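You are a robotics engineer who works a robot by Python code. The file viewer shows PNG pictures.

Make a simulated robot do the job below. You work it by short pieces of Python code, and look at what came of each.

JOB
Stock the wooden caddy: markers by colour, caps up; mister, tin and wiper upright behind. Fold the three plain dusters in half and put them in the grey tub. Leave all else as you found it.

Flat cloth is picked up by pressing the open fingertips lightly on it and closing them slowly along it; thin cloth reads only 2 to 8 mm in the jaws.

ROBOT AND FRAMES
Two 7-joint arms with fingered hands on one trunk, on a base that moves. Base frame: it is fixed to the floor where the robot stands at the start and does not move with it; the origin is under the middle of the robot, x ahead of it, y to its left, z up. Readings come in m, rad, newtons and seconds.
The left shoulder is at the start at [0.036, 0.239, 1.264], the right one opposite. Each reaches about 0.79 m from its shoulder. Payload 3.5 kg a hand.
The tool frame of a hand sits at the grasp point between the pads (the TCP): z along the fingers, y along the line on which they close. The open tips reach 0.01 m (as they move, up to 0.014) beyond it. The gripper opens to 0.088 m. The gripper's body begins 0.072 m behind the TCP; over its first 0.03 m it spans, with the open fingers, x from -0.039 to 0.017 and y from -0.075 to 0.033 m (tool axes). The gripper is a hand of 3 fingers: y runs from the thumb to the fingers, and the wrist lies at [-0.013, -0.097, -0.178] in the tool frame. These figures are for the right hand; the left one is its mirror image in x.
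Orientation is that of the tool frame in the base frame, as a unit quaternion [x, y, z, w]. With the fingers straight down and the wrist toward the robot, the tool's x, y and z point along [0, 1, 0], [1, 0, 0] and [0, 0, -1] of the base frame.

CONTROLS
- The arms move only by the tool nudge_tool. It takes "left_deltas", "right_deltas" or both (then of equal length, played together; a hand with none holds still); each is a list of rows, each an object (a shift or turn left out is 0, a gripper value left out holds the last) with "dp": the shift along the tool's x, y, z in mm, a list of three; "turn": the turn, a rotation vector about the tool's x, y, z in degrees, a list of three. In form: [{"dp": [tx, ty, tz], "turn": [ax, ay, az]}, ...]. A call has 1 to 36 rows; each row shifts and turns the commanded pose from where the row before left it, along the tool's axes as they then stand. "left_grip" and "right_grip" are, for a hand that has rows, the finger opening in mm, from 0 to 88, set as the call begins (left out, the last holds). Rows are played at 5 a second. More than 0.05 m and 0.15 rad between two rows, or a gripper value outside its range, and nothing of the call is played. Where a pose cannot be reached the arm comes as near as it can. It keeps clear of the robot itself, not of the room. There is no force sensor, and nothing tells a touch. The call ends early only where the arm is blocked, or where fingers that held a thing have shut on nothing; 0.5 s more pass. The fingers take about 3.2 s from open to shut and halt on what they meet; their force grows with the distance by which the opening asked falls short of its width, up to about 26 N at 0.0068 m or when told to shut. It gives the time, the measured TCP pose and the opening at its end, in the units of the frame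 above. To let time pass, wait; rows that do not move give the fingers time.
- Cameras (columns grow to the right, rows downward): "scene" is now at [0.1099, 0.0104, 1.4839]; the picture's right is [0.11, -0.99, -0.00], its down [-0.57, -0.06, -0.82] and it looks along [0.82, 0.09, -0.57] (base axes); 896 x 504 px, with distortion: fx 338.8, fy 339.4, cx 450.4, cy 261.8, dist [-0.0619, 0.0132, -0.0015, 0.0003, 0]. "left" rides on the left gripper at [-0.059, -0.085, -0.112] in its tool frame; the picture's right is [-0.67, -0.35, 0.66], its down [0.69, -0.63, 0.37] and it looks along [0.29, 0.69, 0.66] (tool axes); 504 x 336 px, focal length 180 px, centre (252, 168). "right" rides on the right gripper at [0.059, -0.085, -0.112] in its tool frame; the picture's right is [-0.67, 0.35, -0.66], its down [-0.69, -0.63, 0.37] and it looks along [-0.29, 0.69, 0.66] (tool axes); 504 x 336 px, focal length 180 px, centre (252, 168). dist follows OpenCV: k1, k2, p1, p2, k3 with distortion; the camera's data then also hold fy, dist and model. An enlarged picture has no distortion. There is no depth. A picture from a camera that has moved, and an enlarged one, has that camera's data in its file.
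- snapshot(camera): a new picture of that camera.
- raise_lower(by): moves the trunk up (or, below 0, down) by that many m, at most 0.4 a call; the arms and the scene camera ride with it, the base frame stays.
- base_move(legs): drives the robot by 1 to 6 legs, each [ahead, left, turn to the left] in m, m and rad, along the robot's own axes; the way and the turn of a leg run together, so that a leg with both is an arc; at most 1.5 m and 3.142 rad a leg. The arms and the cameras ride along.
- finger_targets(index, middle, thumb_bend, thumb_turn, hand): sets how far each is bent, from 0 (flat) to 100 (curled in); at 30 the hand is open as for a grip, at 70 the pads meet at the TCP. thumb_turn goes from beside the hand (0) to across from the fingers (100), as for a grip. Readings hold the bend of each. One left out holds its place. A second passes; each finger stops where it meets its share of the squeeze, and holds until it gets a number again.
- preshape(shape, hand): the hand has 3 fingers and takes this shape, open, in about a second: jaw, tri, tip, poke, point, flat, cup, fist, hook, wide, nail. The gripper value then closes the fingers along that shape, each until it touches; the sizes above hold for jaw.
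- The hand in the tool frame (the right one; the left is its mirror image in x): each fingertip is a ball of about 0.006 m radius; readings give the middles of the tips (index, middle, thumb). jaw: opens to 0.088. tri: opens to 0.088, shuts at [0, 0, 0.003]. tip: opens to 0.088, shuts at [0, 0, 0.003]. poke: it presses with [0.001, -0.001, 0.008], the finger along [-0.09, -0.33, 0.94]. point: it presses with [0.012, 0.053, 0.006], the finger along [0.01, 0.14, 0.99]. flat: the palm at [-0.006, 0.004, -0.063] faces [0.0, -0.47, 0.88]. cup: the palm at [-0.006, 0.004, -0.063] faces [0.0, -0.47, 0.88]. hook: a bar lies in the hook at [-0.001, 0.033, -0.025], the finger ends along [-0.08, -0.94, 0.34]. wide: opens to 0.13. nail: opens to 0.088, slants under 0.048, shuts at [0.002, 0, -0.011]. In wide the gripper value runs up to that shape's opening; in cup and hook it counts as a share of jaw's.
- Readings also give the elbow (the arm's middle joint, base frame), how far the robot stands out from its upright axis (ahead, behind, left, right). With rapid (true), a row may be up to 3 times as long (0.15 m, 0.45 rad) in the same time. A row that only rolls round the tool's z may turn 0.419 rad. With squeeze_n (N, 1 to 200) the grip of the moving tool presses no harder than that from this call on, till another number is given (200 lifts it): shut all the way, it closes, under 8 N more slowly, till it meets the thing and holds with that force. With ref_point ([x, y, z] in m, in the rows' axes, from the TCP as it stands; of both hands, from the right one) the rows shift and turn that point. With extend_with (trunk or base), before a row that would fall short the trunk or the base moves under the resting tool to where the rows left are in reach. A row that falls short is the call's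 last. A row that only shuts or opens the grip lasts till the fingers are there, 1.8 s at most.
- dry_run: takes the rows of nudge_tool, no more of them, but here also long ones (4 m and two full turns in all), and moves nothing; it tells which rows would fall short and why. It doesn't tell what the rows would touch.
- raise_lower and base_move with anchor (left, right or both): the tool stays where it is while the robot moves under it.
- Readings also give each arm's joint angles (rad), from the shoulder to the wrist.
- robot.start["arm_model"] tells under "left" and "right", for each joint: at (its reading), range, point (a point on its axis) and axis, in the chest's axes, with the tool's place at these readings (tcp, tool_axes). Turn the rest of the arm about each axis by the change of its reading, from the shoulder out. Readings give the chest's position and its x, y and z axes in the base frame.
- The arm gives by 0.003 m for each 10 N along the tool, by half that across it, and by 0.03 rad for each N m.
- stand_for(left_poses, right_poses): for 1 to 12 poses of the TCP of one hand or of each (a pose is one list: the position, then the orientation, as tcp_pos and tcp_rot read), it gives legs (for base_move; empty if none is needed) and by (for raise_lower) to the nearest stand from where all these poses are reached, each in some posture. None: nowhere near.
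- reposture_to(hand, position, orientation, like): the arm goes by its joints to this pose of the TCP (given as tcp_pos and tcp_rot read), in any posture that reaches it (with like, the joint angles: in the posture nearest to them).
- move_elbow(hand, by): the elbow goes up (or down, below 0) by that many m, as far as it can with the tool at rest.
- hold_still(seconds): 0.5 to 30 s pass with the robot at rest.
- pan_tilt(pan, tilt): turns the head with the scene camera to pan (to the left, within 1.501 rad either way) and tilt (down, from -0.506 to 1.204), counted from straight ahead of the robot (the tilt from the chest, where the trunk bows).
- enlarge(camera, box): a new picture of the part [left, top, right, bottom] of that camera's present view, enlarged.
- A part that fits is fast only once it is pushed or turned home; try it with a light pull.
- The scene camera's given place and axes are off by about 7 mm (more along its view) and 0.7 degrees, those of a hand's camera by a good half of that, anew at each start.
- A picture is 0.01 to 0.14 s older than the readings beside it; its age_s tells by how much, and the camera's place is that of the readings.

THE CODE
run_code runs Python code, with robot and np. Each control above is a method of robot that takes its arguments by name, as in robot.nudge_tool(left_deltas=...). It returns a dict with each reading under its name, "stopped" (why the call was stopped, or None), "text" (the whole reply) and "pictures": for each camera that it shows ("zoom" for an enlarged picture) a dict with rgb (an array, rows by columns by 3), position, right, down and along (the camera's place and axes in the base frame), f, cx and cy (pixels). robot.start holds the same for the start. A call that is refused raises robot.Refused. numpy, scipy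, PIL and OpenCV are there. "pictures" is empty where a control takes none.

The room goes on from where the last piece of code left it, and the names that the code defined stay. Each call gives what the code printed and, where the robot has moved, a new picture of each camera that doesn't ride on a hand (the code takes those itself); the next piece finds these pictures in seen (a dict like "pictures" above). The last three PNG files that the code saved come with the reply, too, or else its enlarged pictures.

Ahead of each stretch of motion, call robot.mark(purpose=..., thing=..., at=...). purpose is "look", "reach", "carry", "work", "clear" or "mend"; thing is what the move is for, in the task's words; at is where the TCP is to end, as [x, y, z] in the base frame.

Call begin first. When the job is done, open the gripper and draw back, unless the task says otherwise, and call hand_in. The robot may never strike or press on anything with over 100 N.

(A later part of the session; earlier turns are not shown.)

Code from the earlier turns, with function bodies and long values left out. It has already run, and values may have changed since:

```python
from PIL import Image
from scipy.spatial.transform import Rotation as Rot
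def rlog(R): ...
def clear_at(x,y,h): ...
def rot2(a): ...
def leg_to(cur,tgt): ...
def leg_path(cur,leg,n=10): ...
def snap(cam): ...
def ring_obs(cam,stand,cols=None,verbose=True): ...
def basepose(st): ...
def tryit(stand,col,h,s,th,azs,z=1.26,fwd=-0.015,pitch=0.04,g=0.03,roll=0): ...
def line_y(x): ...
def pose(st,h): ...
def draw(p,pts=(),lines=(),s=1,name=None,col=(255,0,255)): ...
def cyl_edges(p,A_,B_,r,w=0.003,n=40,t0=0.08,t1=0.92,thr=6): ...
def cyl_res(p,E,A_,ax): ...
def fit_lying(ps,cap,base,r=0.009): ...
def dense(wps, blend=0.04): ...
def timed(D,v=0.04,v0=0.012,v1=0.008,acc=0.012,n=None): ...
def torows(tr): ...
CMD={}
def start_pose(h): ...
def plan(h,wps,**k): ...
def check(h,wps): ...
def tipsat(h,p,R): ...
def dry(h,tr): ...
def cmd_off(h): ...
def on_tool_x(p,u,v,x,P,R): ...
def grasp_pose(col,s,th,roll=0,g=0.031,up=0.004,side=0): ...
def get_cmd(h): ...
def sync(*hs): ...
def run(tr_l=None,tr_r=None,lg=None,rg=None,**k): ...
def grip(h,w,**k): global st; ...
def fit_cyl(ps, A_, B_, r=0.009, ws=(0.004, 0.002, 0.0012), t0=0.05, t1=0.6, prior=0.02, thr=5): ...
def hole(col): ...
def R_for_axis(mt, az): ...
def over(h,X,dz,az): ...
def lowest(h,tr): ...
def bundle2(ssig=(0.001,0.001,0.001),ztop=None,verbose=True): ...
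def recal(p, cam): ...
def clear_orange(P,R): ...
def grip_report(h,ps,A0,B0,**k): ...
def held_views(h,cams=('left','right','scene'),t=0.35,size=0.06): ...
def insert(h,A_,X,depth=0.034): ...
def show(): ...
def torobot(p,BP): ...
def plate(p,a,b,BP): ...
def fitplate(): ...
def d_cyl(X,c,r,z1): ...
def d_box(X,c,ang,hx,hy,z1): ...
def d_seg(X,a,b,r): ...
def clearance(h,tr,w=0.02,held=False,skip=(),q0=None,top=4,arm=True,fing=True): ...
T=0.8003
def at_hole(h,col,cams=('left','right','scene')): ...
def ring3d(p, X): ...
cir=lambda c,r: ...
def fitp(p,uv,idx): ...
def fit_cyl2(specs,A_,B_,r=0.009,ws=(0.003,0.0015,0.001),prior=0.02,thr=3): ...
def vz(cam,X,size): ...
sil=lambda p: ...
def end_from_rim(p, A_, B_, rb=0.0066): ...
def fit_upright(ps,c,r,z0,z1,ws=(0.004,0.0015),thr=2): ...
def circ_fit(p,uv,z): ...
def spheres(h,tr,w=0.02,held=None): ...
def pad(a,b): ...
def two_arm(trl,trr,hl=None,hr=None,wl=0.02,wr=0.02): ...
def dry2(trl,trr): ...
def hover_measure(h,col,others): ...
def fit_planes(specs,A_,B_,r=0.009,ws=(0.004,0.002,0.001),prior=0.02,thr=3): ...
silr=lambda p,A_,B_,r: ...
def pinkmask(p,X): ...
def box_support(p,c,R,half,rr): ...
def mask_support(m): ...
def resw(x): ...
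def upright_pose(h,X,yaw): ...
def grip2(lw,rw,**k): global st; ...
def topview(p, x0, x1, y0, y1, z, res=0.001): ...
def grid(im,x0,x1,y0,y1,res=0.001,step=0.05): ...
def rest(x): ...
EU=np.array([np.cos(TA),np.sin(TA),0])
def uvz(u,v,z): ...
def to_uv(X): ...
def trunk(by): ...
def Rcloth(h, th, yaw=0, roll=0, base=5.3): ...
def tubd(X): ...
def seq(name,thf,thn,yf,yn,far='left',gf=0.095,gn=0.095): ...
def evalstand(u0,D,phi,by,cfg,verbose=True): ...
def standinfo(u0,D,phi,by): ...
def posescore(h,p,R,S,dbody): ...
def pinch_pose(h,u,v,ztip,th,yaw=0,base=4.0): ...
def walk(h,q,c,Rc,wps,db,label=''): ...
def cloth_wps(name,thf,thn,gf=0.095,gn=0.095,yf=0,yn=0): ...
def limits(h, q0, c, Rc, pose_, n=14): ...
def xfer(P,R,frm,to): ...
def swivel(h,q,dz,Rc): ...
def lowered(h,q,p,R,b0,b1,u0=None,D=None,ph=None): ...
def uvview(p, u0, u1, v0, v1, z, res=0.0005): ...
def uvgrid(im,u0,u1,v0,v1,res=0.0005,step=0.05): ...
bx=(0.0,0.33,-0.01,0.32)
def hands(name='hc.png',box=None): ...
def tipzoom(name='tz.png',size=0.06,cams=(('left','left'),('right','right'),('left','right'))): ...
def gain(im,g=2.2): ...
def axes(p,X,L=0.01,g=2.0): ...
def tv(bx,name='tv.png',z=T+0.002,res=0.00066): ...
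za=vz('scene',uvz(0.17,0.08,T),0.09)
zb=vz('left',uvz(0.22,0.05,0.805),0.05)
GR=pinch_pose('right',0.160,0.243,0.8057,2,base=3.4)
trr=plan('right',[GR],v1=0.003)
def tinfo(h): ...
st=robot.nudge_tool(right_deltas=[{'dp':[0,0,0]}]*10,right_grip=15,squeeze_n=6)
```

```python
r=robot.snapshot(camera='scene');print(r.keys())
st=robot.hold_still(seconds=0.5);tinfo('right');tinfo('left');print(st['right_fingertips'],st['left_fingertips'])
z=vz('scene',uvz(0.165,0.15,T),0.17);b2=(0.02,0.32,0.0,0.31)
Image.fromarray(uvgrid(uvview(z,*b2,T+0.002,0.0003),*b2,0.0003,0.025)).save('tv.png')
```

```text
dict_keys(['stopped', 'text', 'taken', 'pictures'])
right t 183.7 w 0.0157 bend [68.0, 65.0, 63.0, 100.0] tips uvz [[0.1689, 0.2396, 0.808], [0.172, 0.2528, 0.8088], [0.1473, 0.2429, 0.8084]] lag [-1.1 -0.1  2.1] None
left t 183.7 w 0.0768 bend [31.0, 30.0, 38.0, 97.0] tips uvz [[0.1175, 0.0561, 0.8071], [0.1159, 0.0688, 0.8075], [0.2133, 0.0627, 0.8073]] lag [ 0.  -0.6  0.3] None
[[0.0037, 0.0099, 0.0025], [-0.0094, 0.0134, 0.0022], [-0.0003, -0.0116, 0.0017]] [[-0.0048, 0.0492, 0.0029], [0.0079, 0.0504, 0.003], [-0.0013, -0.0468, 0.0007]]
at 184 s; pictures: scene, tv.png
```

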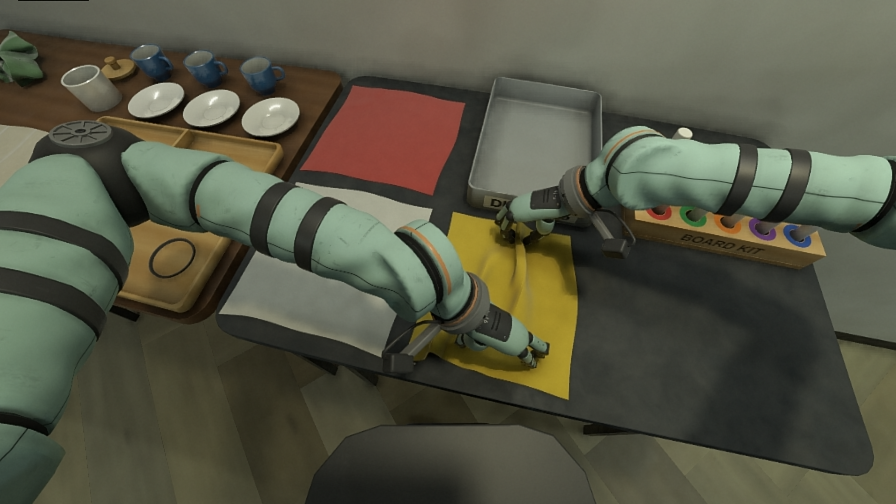

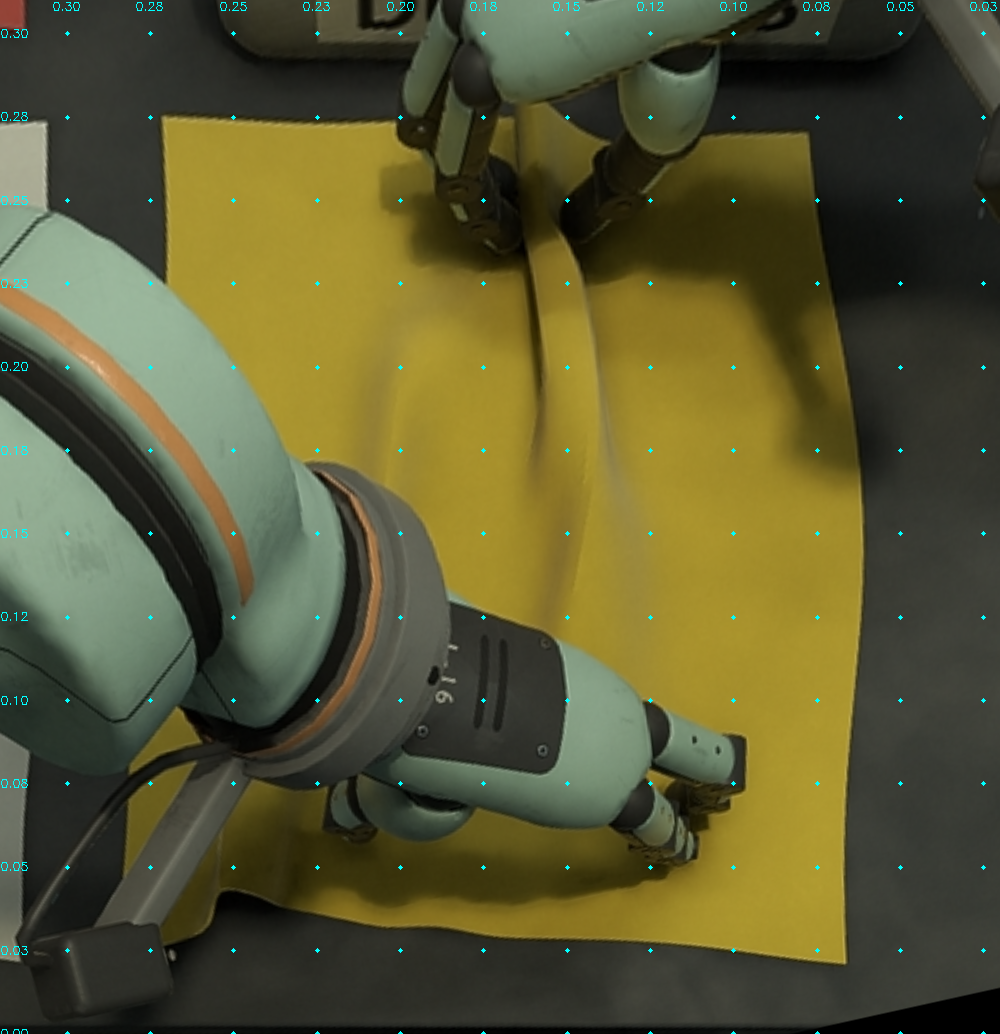

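```python
def rolled(P,ang,about):
    # roll about tool x by ang (deg; + puts the fingers' side down) about a tool-frame point
    p,R=P;R2=R@Rot.from_euler('x',ang,degrees=True).as_matrix();a=np.array(about,float)
    return p+R@a-R2@a,R2
for h in('left','right'):
    print(h,'rot lag deg',np.degrees(rlog(CMD[h][1].T@pose(st,h)[1])).round(2))
P1=rolled(CMD['left'],-1.2,[0,0,0.003]);P1=(P1[0]+[0,0,-0.0003],P1[1]);print(tipsat('left',*P1)[:,2],tipsat('left',*CMD['left'])[:,2])
robot.mark(purpose='work',thing='yellow duster',at=[float(x) for x in P1[0]])
run([CMD['left'],P1],None);tinfo('left')
st=robot.nudge_tool(left_deltas=[{'dp':[0,0,0]}]*3,left_grip=42,squeeze_n=7.5);tinfo('left')
def tv1(b2=(0.02,0.32,0.0,0.31),name='tv.png',z_=T+0.002):
    z=vz('scene',uvz((b2[0]+b2[1])/2,(b2[2]+b2[3])/2,T),0.18)
    Image.fromarray(uvgrid(uvview(z,*b2,z_,0.00035),*b2,0.00035,0.02)).save(name);return z
tv1();tipzoom(size=0.07,cams=(('left','left'),('scene','left')))
```

```text
left rot lag deg [0.22 0.15 0.03]
right rot lag deg [ 0.09  0.34 -0.11]
[0.8078 0.8082 0.8056] [0.8071 0.8074 0.8069]
t 184.6 rows 1 stopped None chest [1.0071, 0.4936, 1.0858]
  left [1.027  0.2338 0.8098] err mm [ 0.4 -0.7  1.3] deg [ 0.15 -0.36  0.08] w 0.0768 elb [1.413, 0.262, 1.037] q [1.515, 0.651, -1.499, 2.203, 1.388, -0.86, 0.332]
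  ! ["left joints allow a turn about the tool's z of: [4.538, -1.571]"]
left t 184.6 w 0.0768 bend [31.0, 30.0, 38.0, 97.0] tips uvz [[0.1178, 0.0563, 0.8087], [0.1162, 0.0689, 0.8091], [0.2137, 0.0628, 0.8072]] lag [ 0.4 -0.7  1.3] None
left t 186.4 w 0.0486 bend [54.0, 48.0, 46.0, 100.0] tips uvz [[0.1444, 0.0572, 0.8086], [0.138, 0.0703, 0.81], [0.204, 0.0635, 0.8078]] lag [ 2.5 -0.5  2.5] None
at 187 s; pictures: scene, tv.png, tz.png
```

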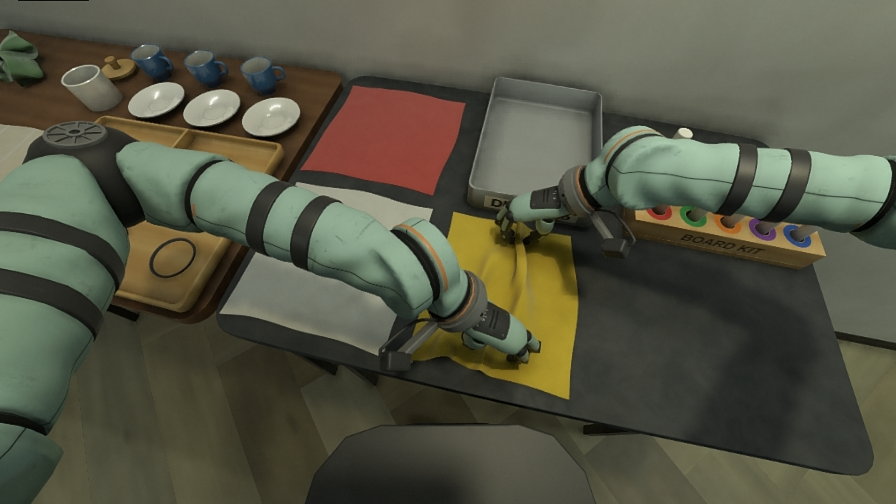

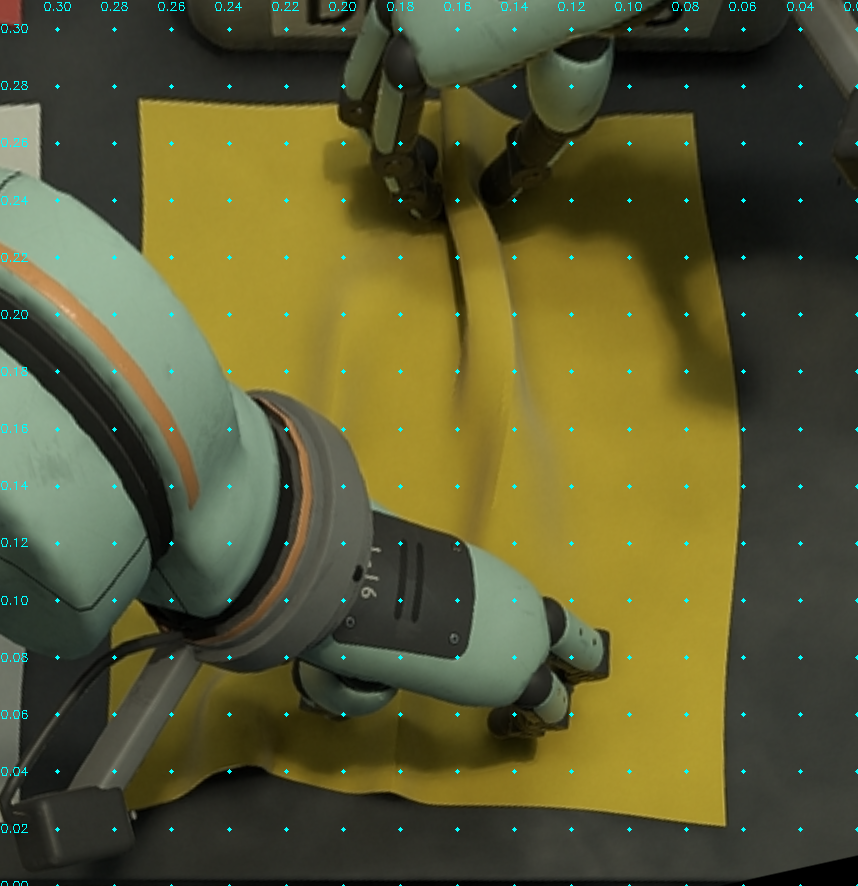

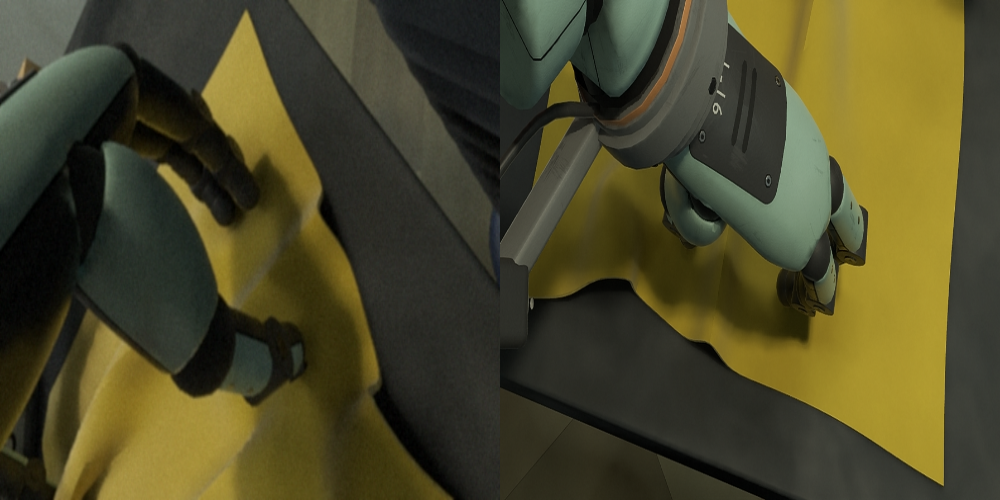

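```python
st=robot.nudge_tool(left_deltas=[{'dp':[0,0,0]}]*12,left_grip=14,squeeze_n=12);tinfo('left')
tv1();tipzoom(size=0.05,cams=(('left','left'),('scene','left')))
```

```text
left t 189.4 w 0.0109 bend [69.0, 66.0, 65.0, 100.0] tips uvz [[0.1585, 0.0579, 0.8067], [0.1548, 0.0728, 0.8077], [0.1759, 0.0627, 0.809]] lag [ 0.1 -0.9  1.5] None
at 189 s; pictures: scene, tv.png, tz.png
```

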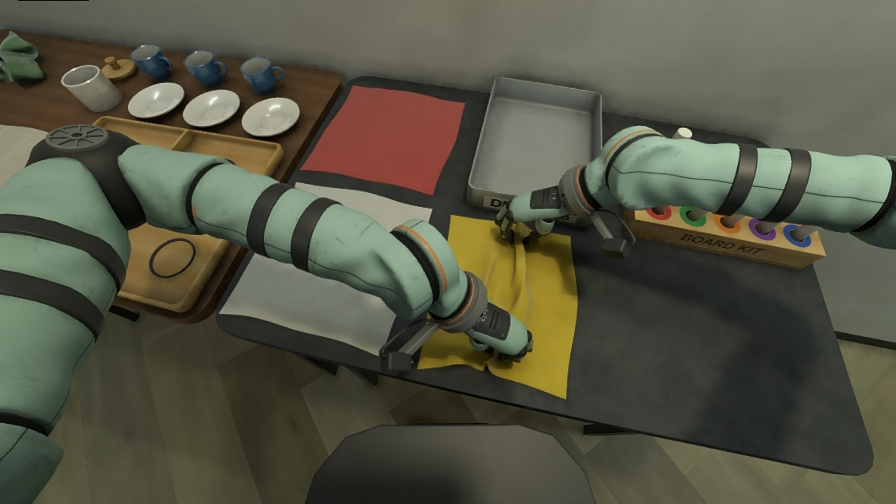

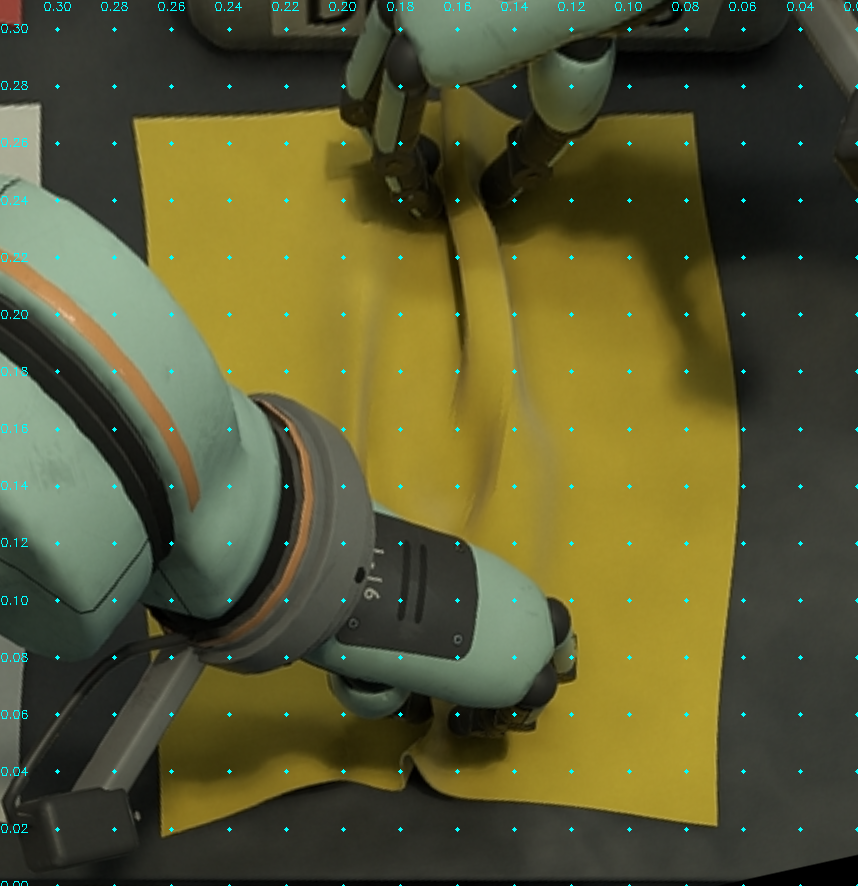

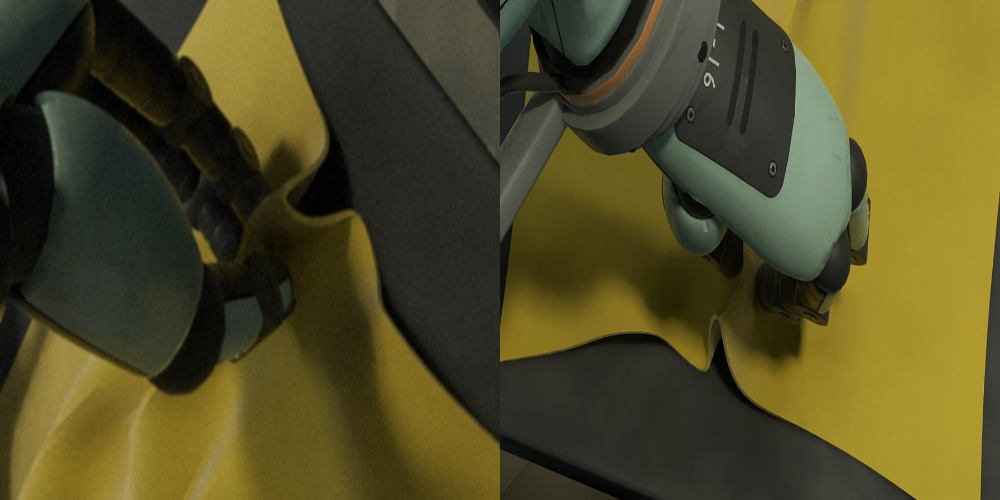

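```python
robot.mark(purpose='work',thing='yellow duster',at=[float(x) for x in CMD['left'][0]])
st=robot.nudge_tool(left_deltas=[{'dp':[0,0,0]}]*2,left_grip=0,squeeze_n=12);tinfo('left');print(st['left_fingertips'])
robot.mark(purpose='mend',thing='yellow duster',at=[float(x) for x in CMD['right'][0]])
st=robot.finger_targets(index=41,middle=41,hand='right');tinfo('right');print(st['right_fingertips'])
tv1();tipzoom(size=0.05,cams=(('left','left'),('right','right'),('scene','right')))
```

```text
left t 190.3 w 0.0093 bend [70.0, 70.0, 66.0, 100.0] tips uvz [[0.1618, 0.0572, 0.8078], [0.1586, 0.0714, 0.8078], [0.1731, 0.0631, 0.8093]] lag [ 0.5 -0.9  1.2] None
[[-0.0055, 0.0053, 0.002], [0.0088, 0.008, 0.0025], [0.0001, -0.0061, 0.0001]]
right t 191.6 w 0.0138 bend [60.0, 55.0, 64.0, 100.0] tips uvz [[0.1754, 0.2394, 0.8074], [0.1806, 0.252, 0.8075], [0.1475, 0.2426, 0.8087]] lag [-0.9  0.1  2.7] None
[[0.004, 0.0161, 0.0039], [-0.0085, 0.0217, 0.0043], [-0.0002, -0.0116, 0.002]]
at 192 s; pictures: scene, tv.png, tz.png
```

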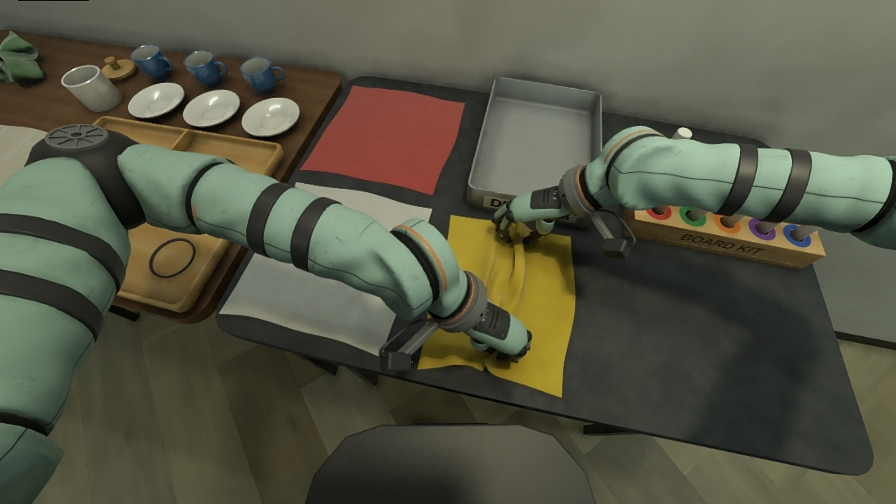

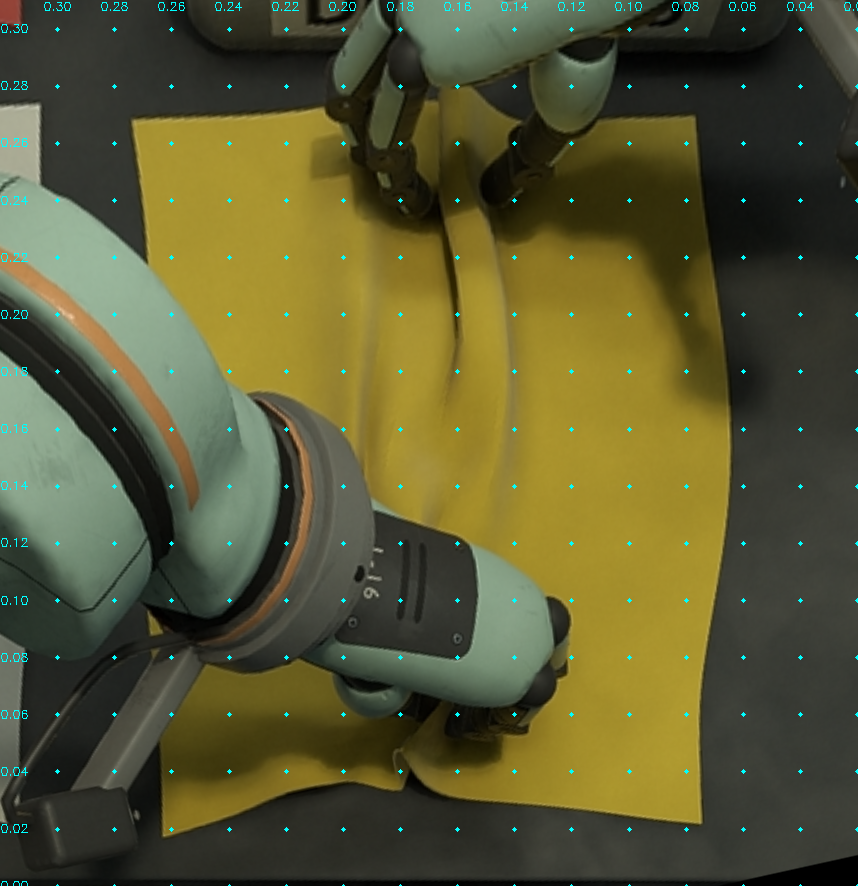

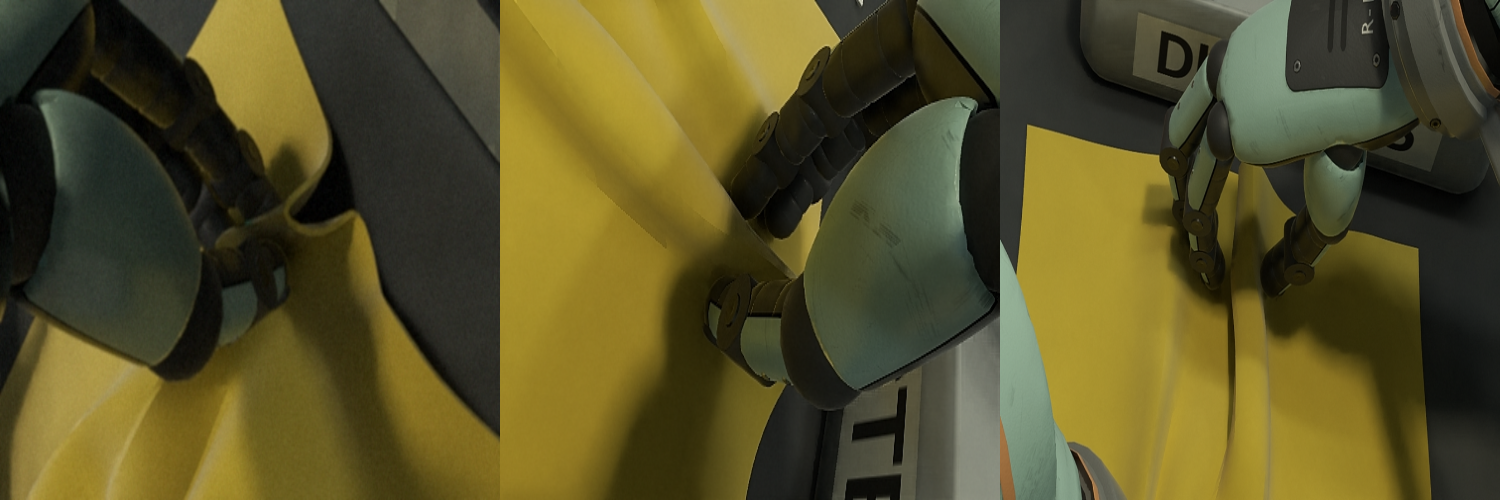

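```python
p0,R0=CMD['right']
robot.mark(purpose='mend',thing='yellow duster',at=[float(x) for x in p0])
run(None,[CMD['right'],(p0+[0,0,0.007],R0)]);tinfo('right')
if st['right_fingertips'][0][1]<0.033:
    st=robot.finger_targets(index=40,middle=40,hand='right');tinfo('right')
print(st['right_fingertips'])
tv1();tipzoom(size=0.05,cams=(('right','right'),('left','right'),('scene','right')))
```

```text
t 192.3 rows 1 stopped None chest [1.0075, 0.493, 1.0856]
  right [1.0366 0.0543 0.8154] err mm [-0.1  0.7  0.1] deg [ 0.33 -0.05  0.12] w 0.0202 elb [0.662, 0.098, 1.066] q [1.342, 1.178, -1.325, 2.026, 1.71, -0.771, -0.028]
  ! ["right joints allow a turn about the tool's z of: [1.745, -4.189]"]
right t 192.3 w 0.0202 bend [54.0, 48.0, 64.0, 100.0] tips uvz [[0.1835, 0.2382, 0.812], [0.189, 0.2521, 0.8128], [0.1484, 0.2421, 0.8131]] lag [-0.1  0.7  0.1] None
right t 193.7 w 0.0352 bend [41.0, 41.0, 65.0, 100.0] tips uvz [[0.1981, 0.2386, 0.8131], [0.1957, 0.253, 0.8127], [0.1482, 0.2421, 0.8134]] lag [-0.3  0.7  0.4] None
[[0.0049, 0.0382, 0.0036], [-0.0096, 0.0362, 0.0044], [-0.0002, -0.0116, 0.002]]
at 194 s; pictures: scene, tv.png, tz.png
```

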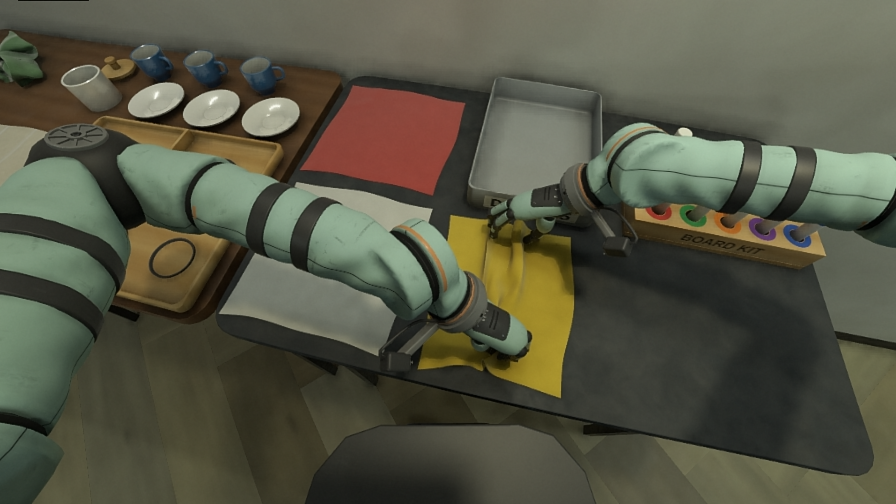

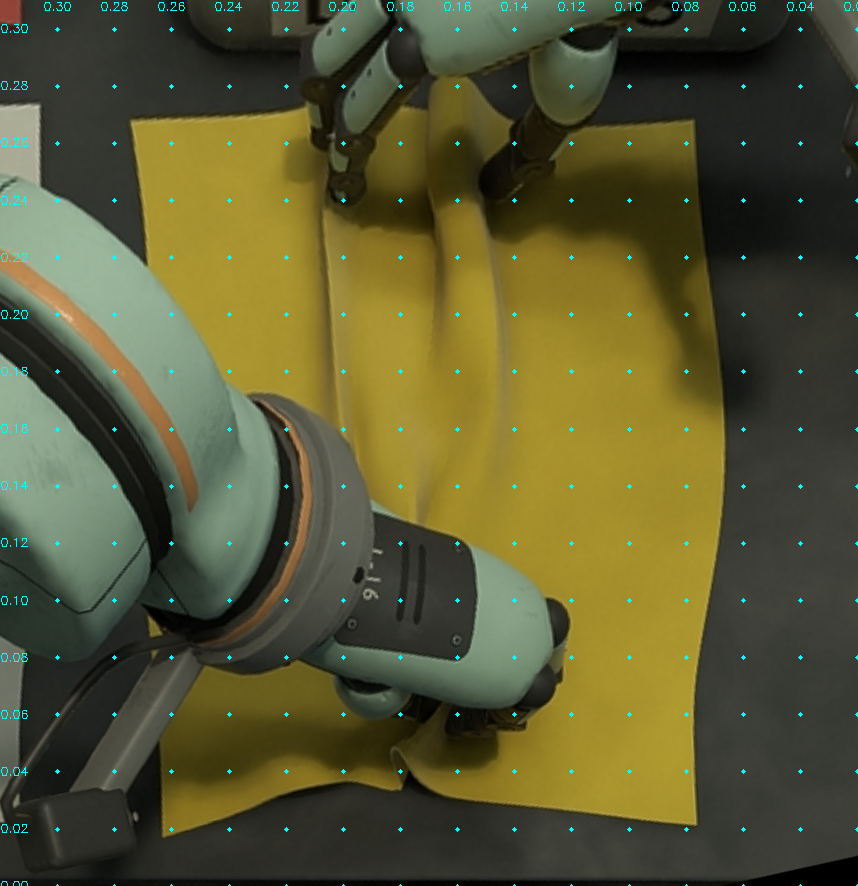

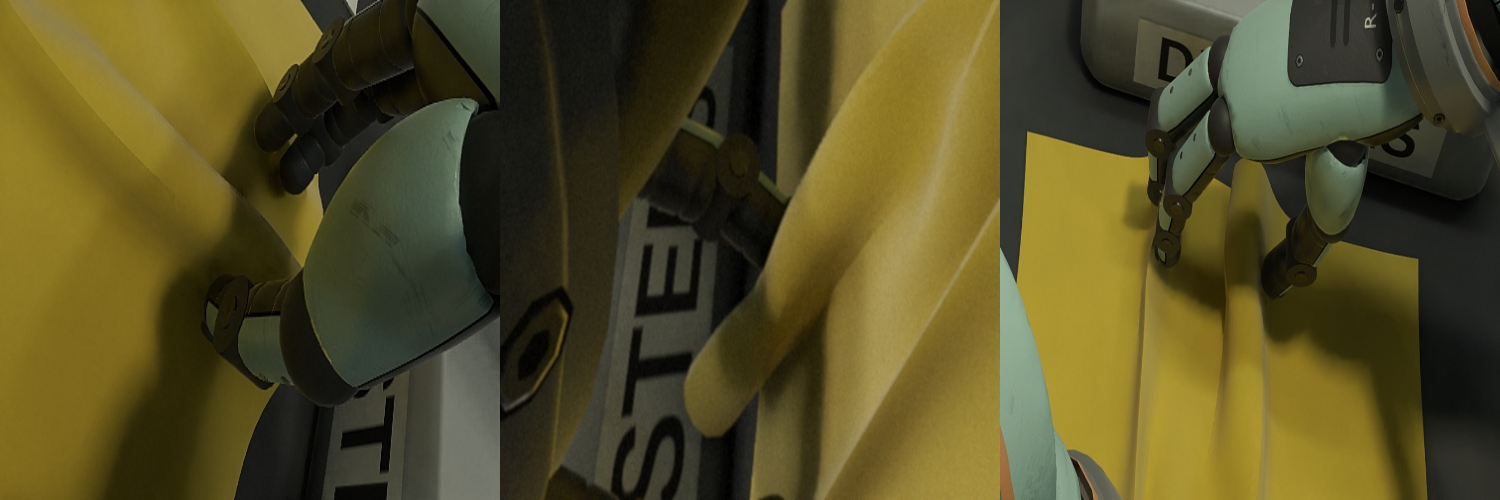

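```python
tinfo('right');tinfo('left')
P1=rolled(CMD['right'],1.0,[0,-0.0116,0.002]);P1=(P1[0]+[0,0,-0.006],P1[1]);print(tipsat('right',*P1)[:,2])
robot.mark(purpose='work',thing='yellow duster',at=[float(x) for x in P1[0]])
run(None,[CMD['right'],P1]);tinfo('right')
st=robot.finger_targets(index=62,middle=62,hand='right');tinfo('right')
tv1();tipzoom(size=0.05,cams=(('right','right'),('left','right'),('scene','right')))
```

```text
right t 193.7 w 0.0352 bend [41.0, 41.0, 65.0, 100.0] tips uvz [[0.1981, 0.2386, 0.8131], [0.1957, 0.253, 0.8127], [0.1482, 0.2421, 0.8134]] lag [-0.3  0.7  0.4] None
left t 193.7 w 0.0029 bend [70.0, 70.0, 68.0, 100.0] tips uvz [[0.1606, 0.0581, 0.8077], [0.1611, 0.0713, 0.809], [0.1716, 0.0629, 0.8093]] lag [ 0.4 -0.4  2.2] None
[0.8057 0.8054 0.807 ]
t 194.2 rows 1 stopped None chest [1.0075, 0.4937, 1.0858]
  right [1.037  0.0537 0.811 ] err mm [0.3 0.1 1.9] deg [ 0.05 -0.41  0.14] w 0.0365 elb [0.665, 0.096, 1.064] q [1.342, 1.166, -1.333, 2.018, 1.691, -0.78, -0.016]
  ! ["right joints allow a turn about the tool's z of: [1.745, -4.189]"]
right t 194.2 w 0.0365 bend [39.0, 40.0, 65.0, 100.0] tips uvz [[0.2005, 0.2397, 0.8074], [0.1976, 0.2532, 0.8078], [0.1487, 0.2427, 0.8088]] lag [0.3 0.1 1.9] None
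right t 195.5 w 0.0288 bend [46.0, 47.0, 65.0, 100.0] tips uvz [[0.1926, 0.2378, 0.8063], [0.192, 0.2541, 0.8078], [0.1479, 0.2432, 0.8088]] lag [0.9 0.1 2.1] None
at 196 s; pictures: scene, tv.png, tz.png
```

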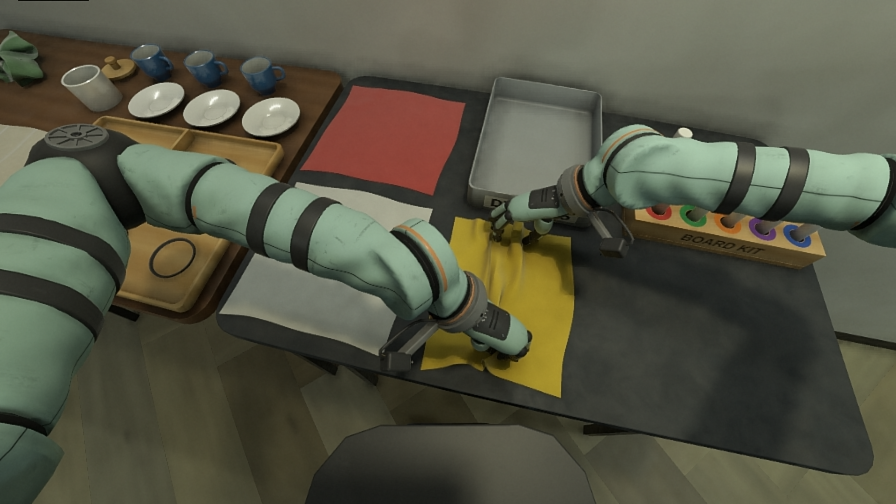

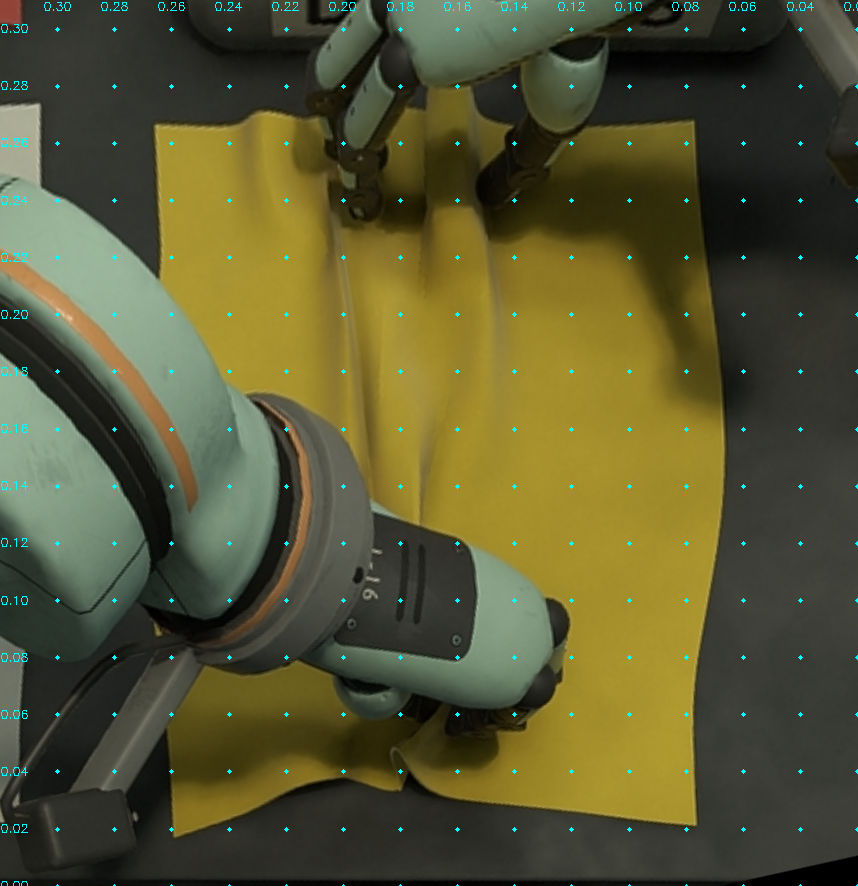

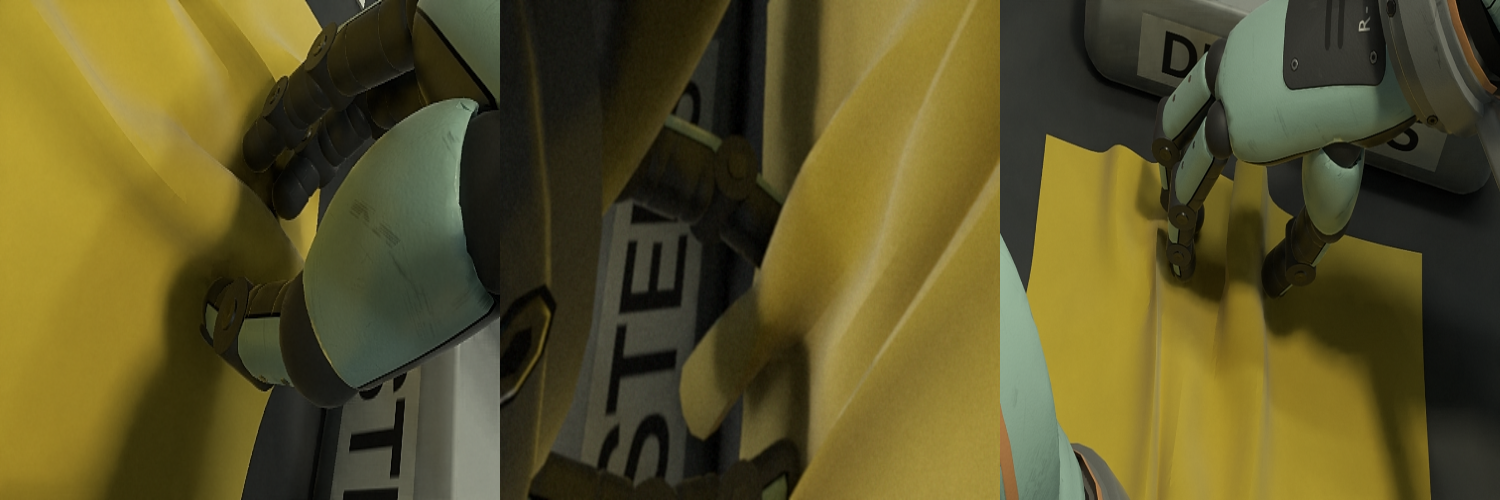

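```python
st=robot.nudge_tool(right_deltas=[{'dp':[0,0,0]}]*8,right_grip=0,squeeze_n=12);tinfo('right');tinfo('left');print(st['right_fingertips'])
tv1();tipzoom(size=0.05,cams=(('right','right'),('left','right'),('scene','right')))
```

```text
right t 199.6 w 0.0013 bend [71.0, 71.0, 68.0, 100.0] tips uvz [[0.164, 0.2382, 0.8075], [0.1624, 0.2515, 0.8073], [0.1519, 0.2412, 0.8085]] lag [-0.3  0.3  1.4] None
left t 199.6 w 0.0029 bend [70.0, 70.0, 69.0, 100.0] tips uvz [[0.1607, 0.058, 0.8078], [0.1612, 0.0712, 0.8091], [0.1717, 0.0628, 0.8094]] lag [ 0.5 -0.3  2.3] None
[[0.0046, 0.0042, 0.0029], [-0.0087, 0.003, 0.0035], [0.0012, -0.0078, 0.0019]]
at 200 s; pictures: scene, tv.png, tz.png
```

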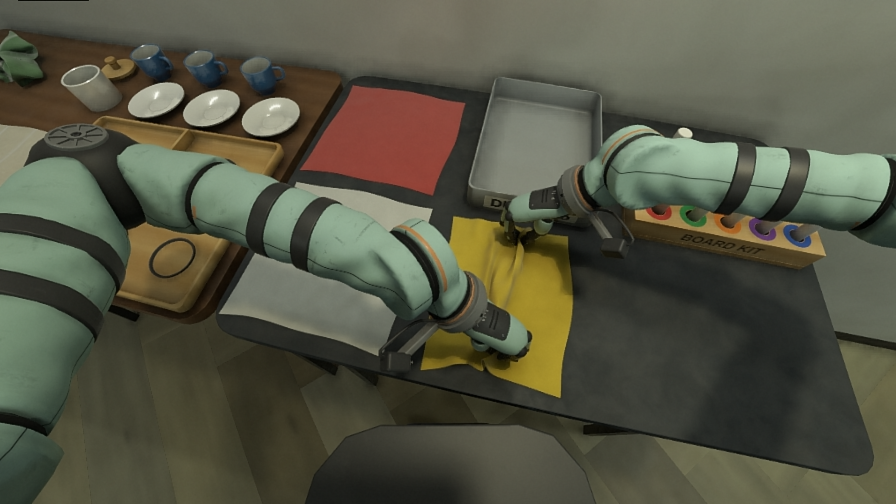

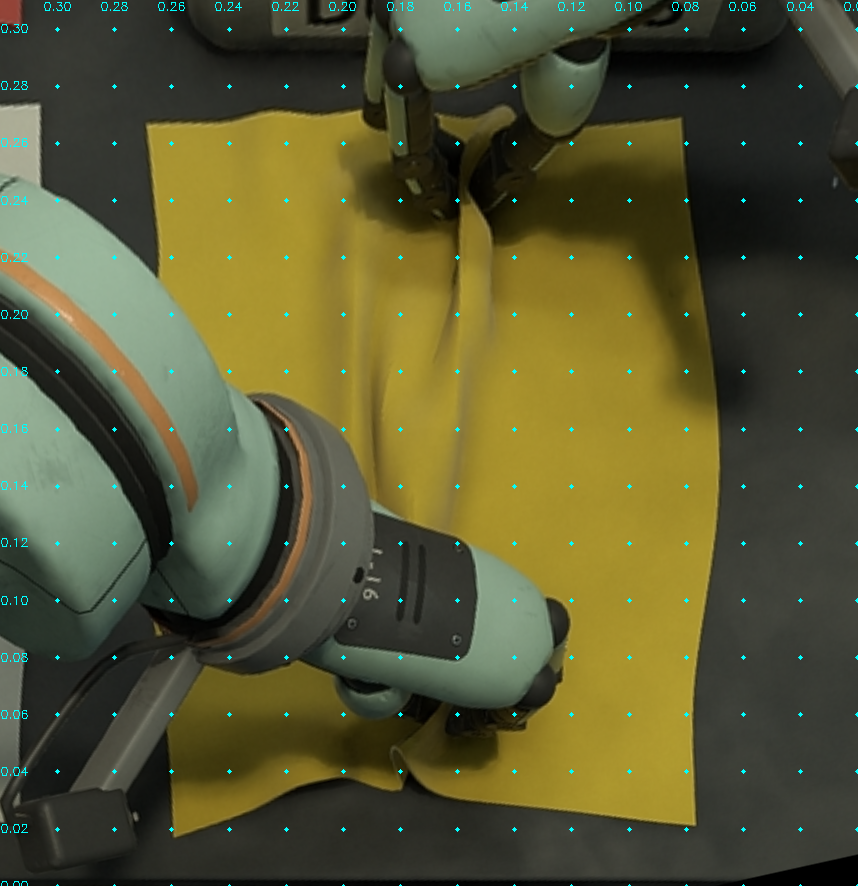

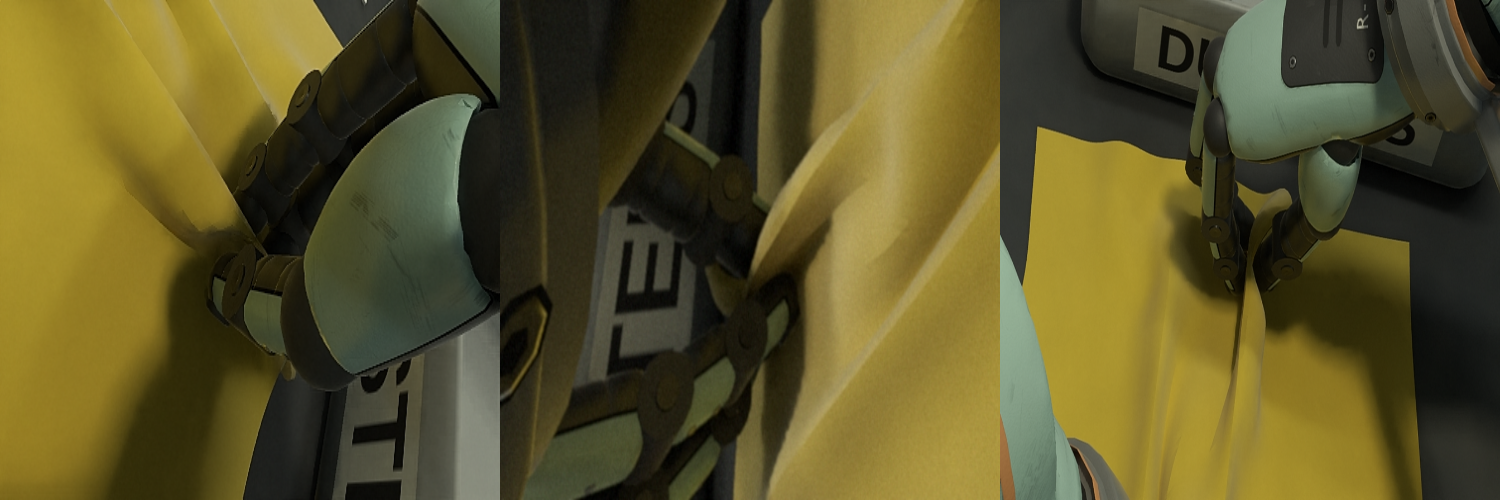

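```python
GR=pinch_pose('right',0.1855,0.244,0.8063,2,base=3.4)
p0,R0=CMD['right']
trr=[CMD['right'],(p0+[0,0,0.003],R0),(p0+[0,0,0.008]+EU*0.002,R0),(p0+[0,0,0.013]+EU*0.008,GR[1]),(p0+[0,0,0.015]+EU*0.016,GR[1]),(GR[0]+[0,0,0.014]-EU*0.004,GR[1]),(GR[0]+[0,0,0.012],GR[1]),(GR[0]+[0,0,0.007],GR[1]),(GR[0]+[0,0,0.003],GR[1]),GR]
robot.mark(purpose='mend',thing='yellow duster',at=[float(x) for x in GR[0]])
run(None,trr,rg=62);tinfo('right');tinfo('left')
tv1();tipzoom(size=0.05,cams=(('right','right'),('left','right'),('scene','right')))
```

```text
t 201.6 rows 9 stopped None chest [1.0077, 0.4931, 1.0849]
  right [1.0625 0.0547 0.811 ] err mm [ 0.3 -0.3  2.1] deg [-0.07 -0.14  0.11] w 0.0611 elb [0.685, 0.087, 1.061] q [1.386, 1.098, -1.361, 1.984, 1.649, -0.764, 0.045]
  ! ["right joints allow a turn about the tool's z of: [1.745, -4.189]"]
right t 201.6 w 0.0611 bend [42.0, 42.0, 43.0, 99.0] tips uvz [[0.2225, 0.2401, 0.8094], [0.223, 0.2545, 0.8095], [0.1477, 0.2435, 0.8079]] lag [ 0.3 -0.3  2.1] None
left t 201.6 w 0.0029 bend [70.0, 70.0, 69.0, 100.0] tips uvz [[0.1608, 0.058, 0.8078], [0.1613, 0.0712, 0.8091], [0.1718, 0.0628, 0.8094]] lag [ 0.6 -0.3  2.3] None
at 202 s; pictures: scene, tv.png, tz.png
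```

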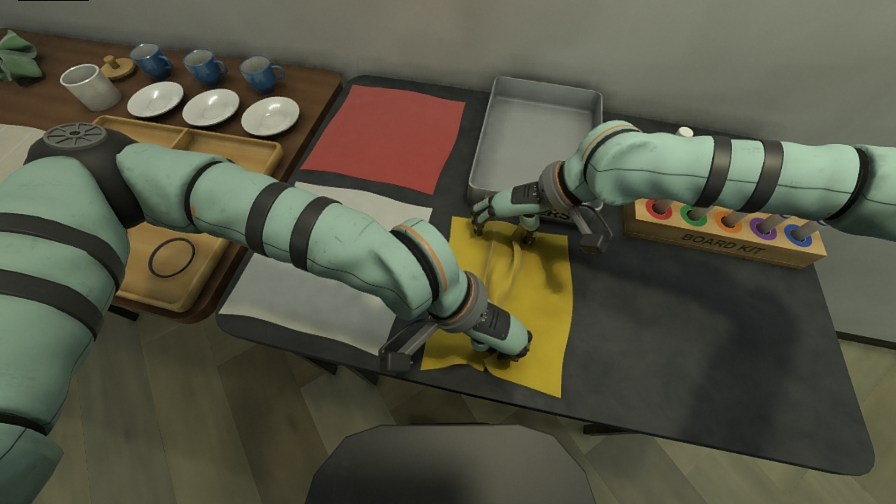

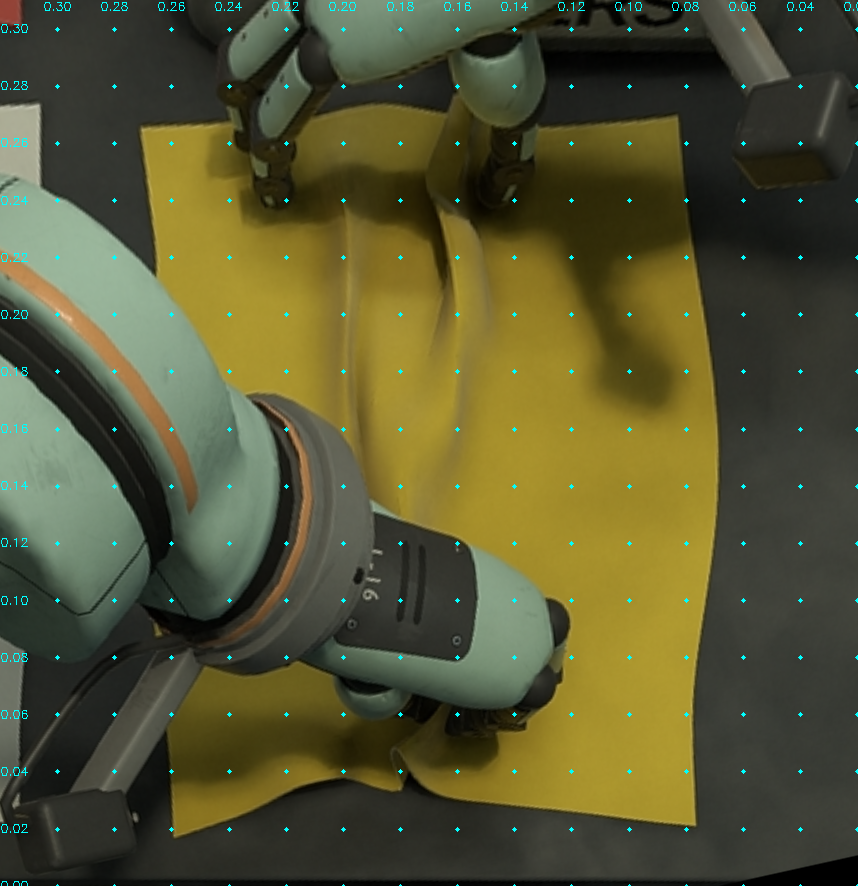

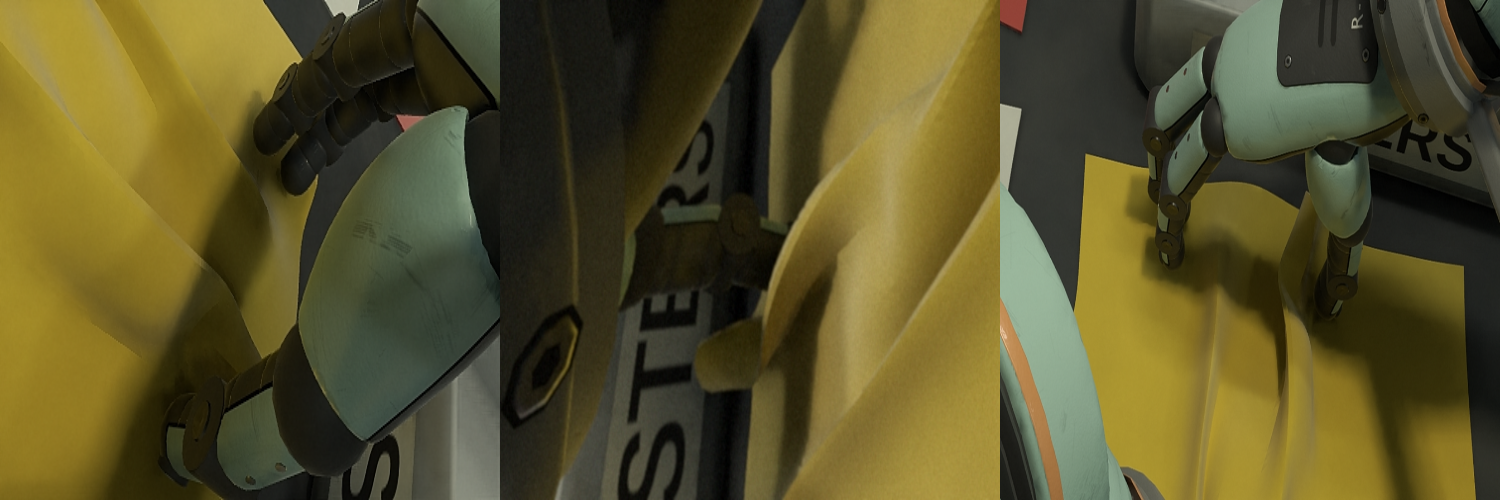

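```python
robot.mark(purpose='work',thing='yellow duster',at=[float(x) for x in GR[0]])
st=robot.nudge_tool(right_deltas=[{'dp':[0,0,0]}]*14,right_grip=0,squeeze_n=12);tinfo('right');tinfo('left');print(st['right_fingertips'])
tv1();tipzoom(size=0.05,cams=(('right','right'),('left','right'),('scene','right')))
```

```text
right t 207.2 w 0.0 bend [73.0, 72.0, 57.0, 100.0] tips uvz [[0.1789, 0.2393, 0.8106], [0.1828, 0.2521, 0.8087], [0.1662, 0.2407, 0.8088]] lag [-0.3  0.4  2.5] None
left t 207.2 w 0.0029 bend [70.0, 70.0, 69.0, 100.0] tips uvz [[0.1607, 0.058, 0.8078], [0.1612, 0.0712, 0.8091], [0.1717, 0.0628, 0.8094]] lag [ 0.5 -0.3  2.3] None
[[0.004, -0.0065, 0.0005], [-0.0086, -0.0022, 0.003], [0.0022, -0.0192, 0.002]]
at 207 s; pictures: scene, tv.png, tz.png
```

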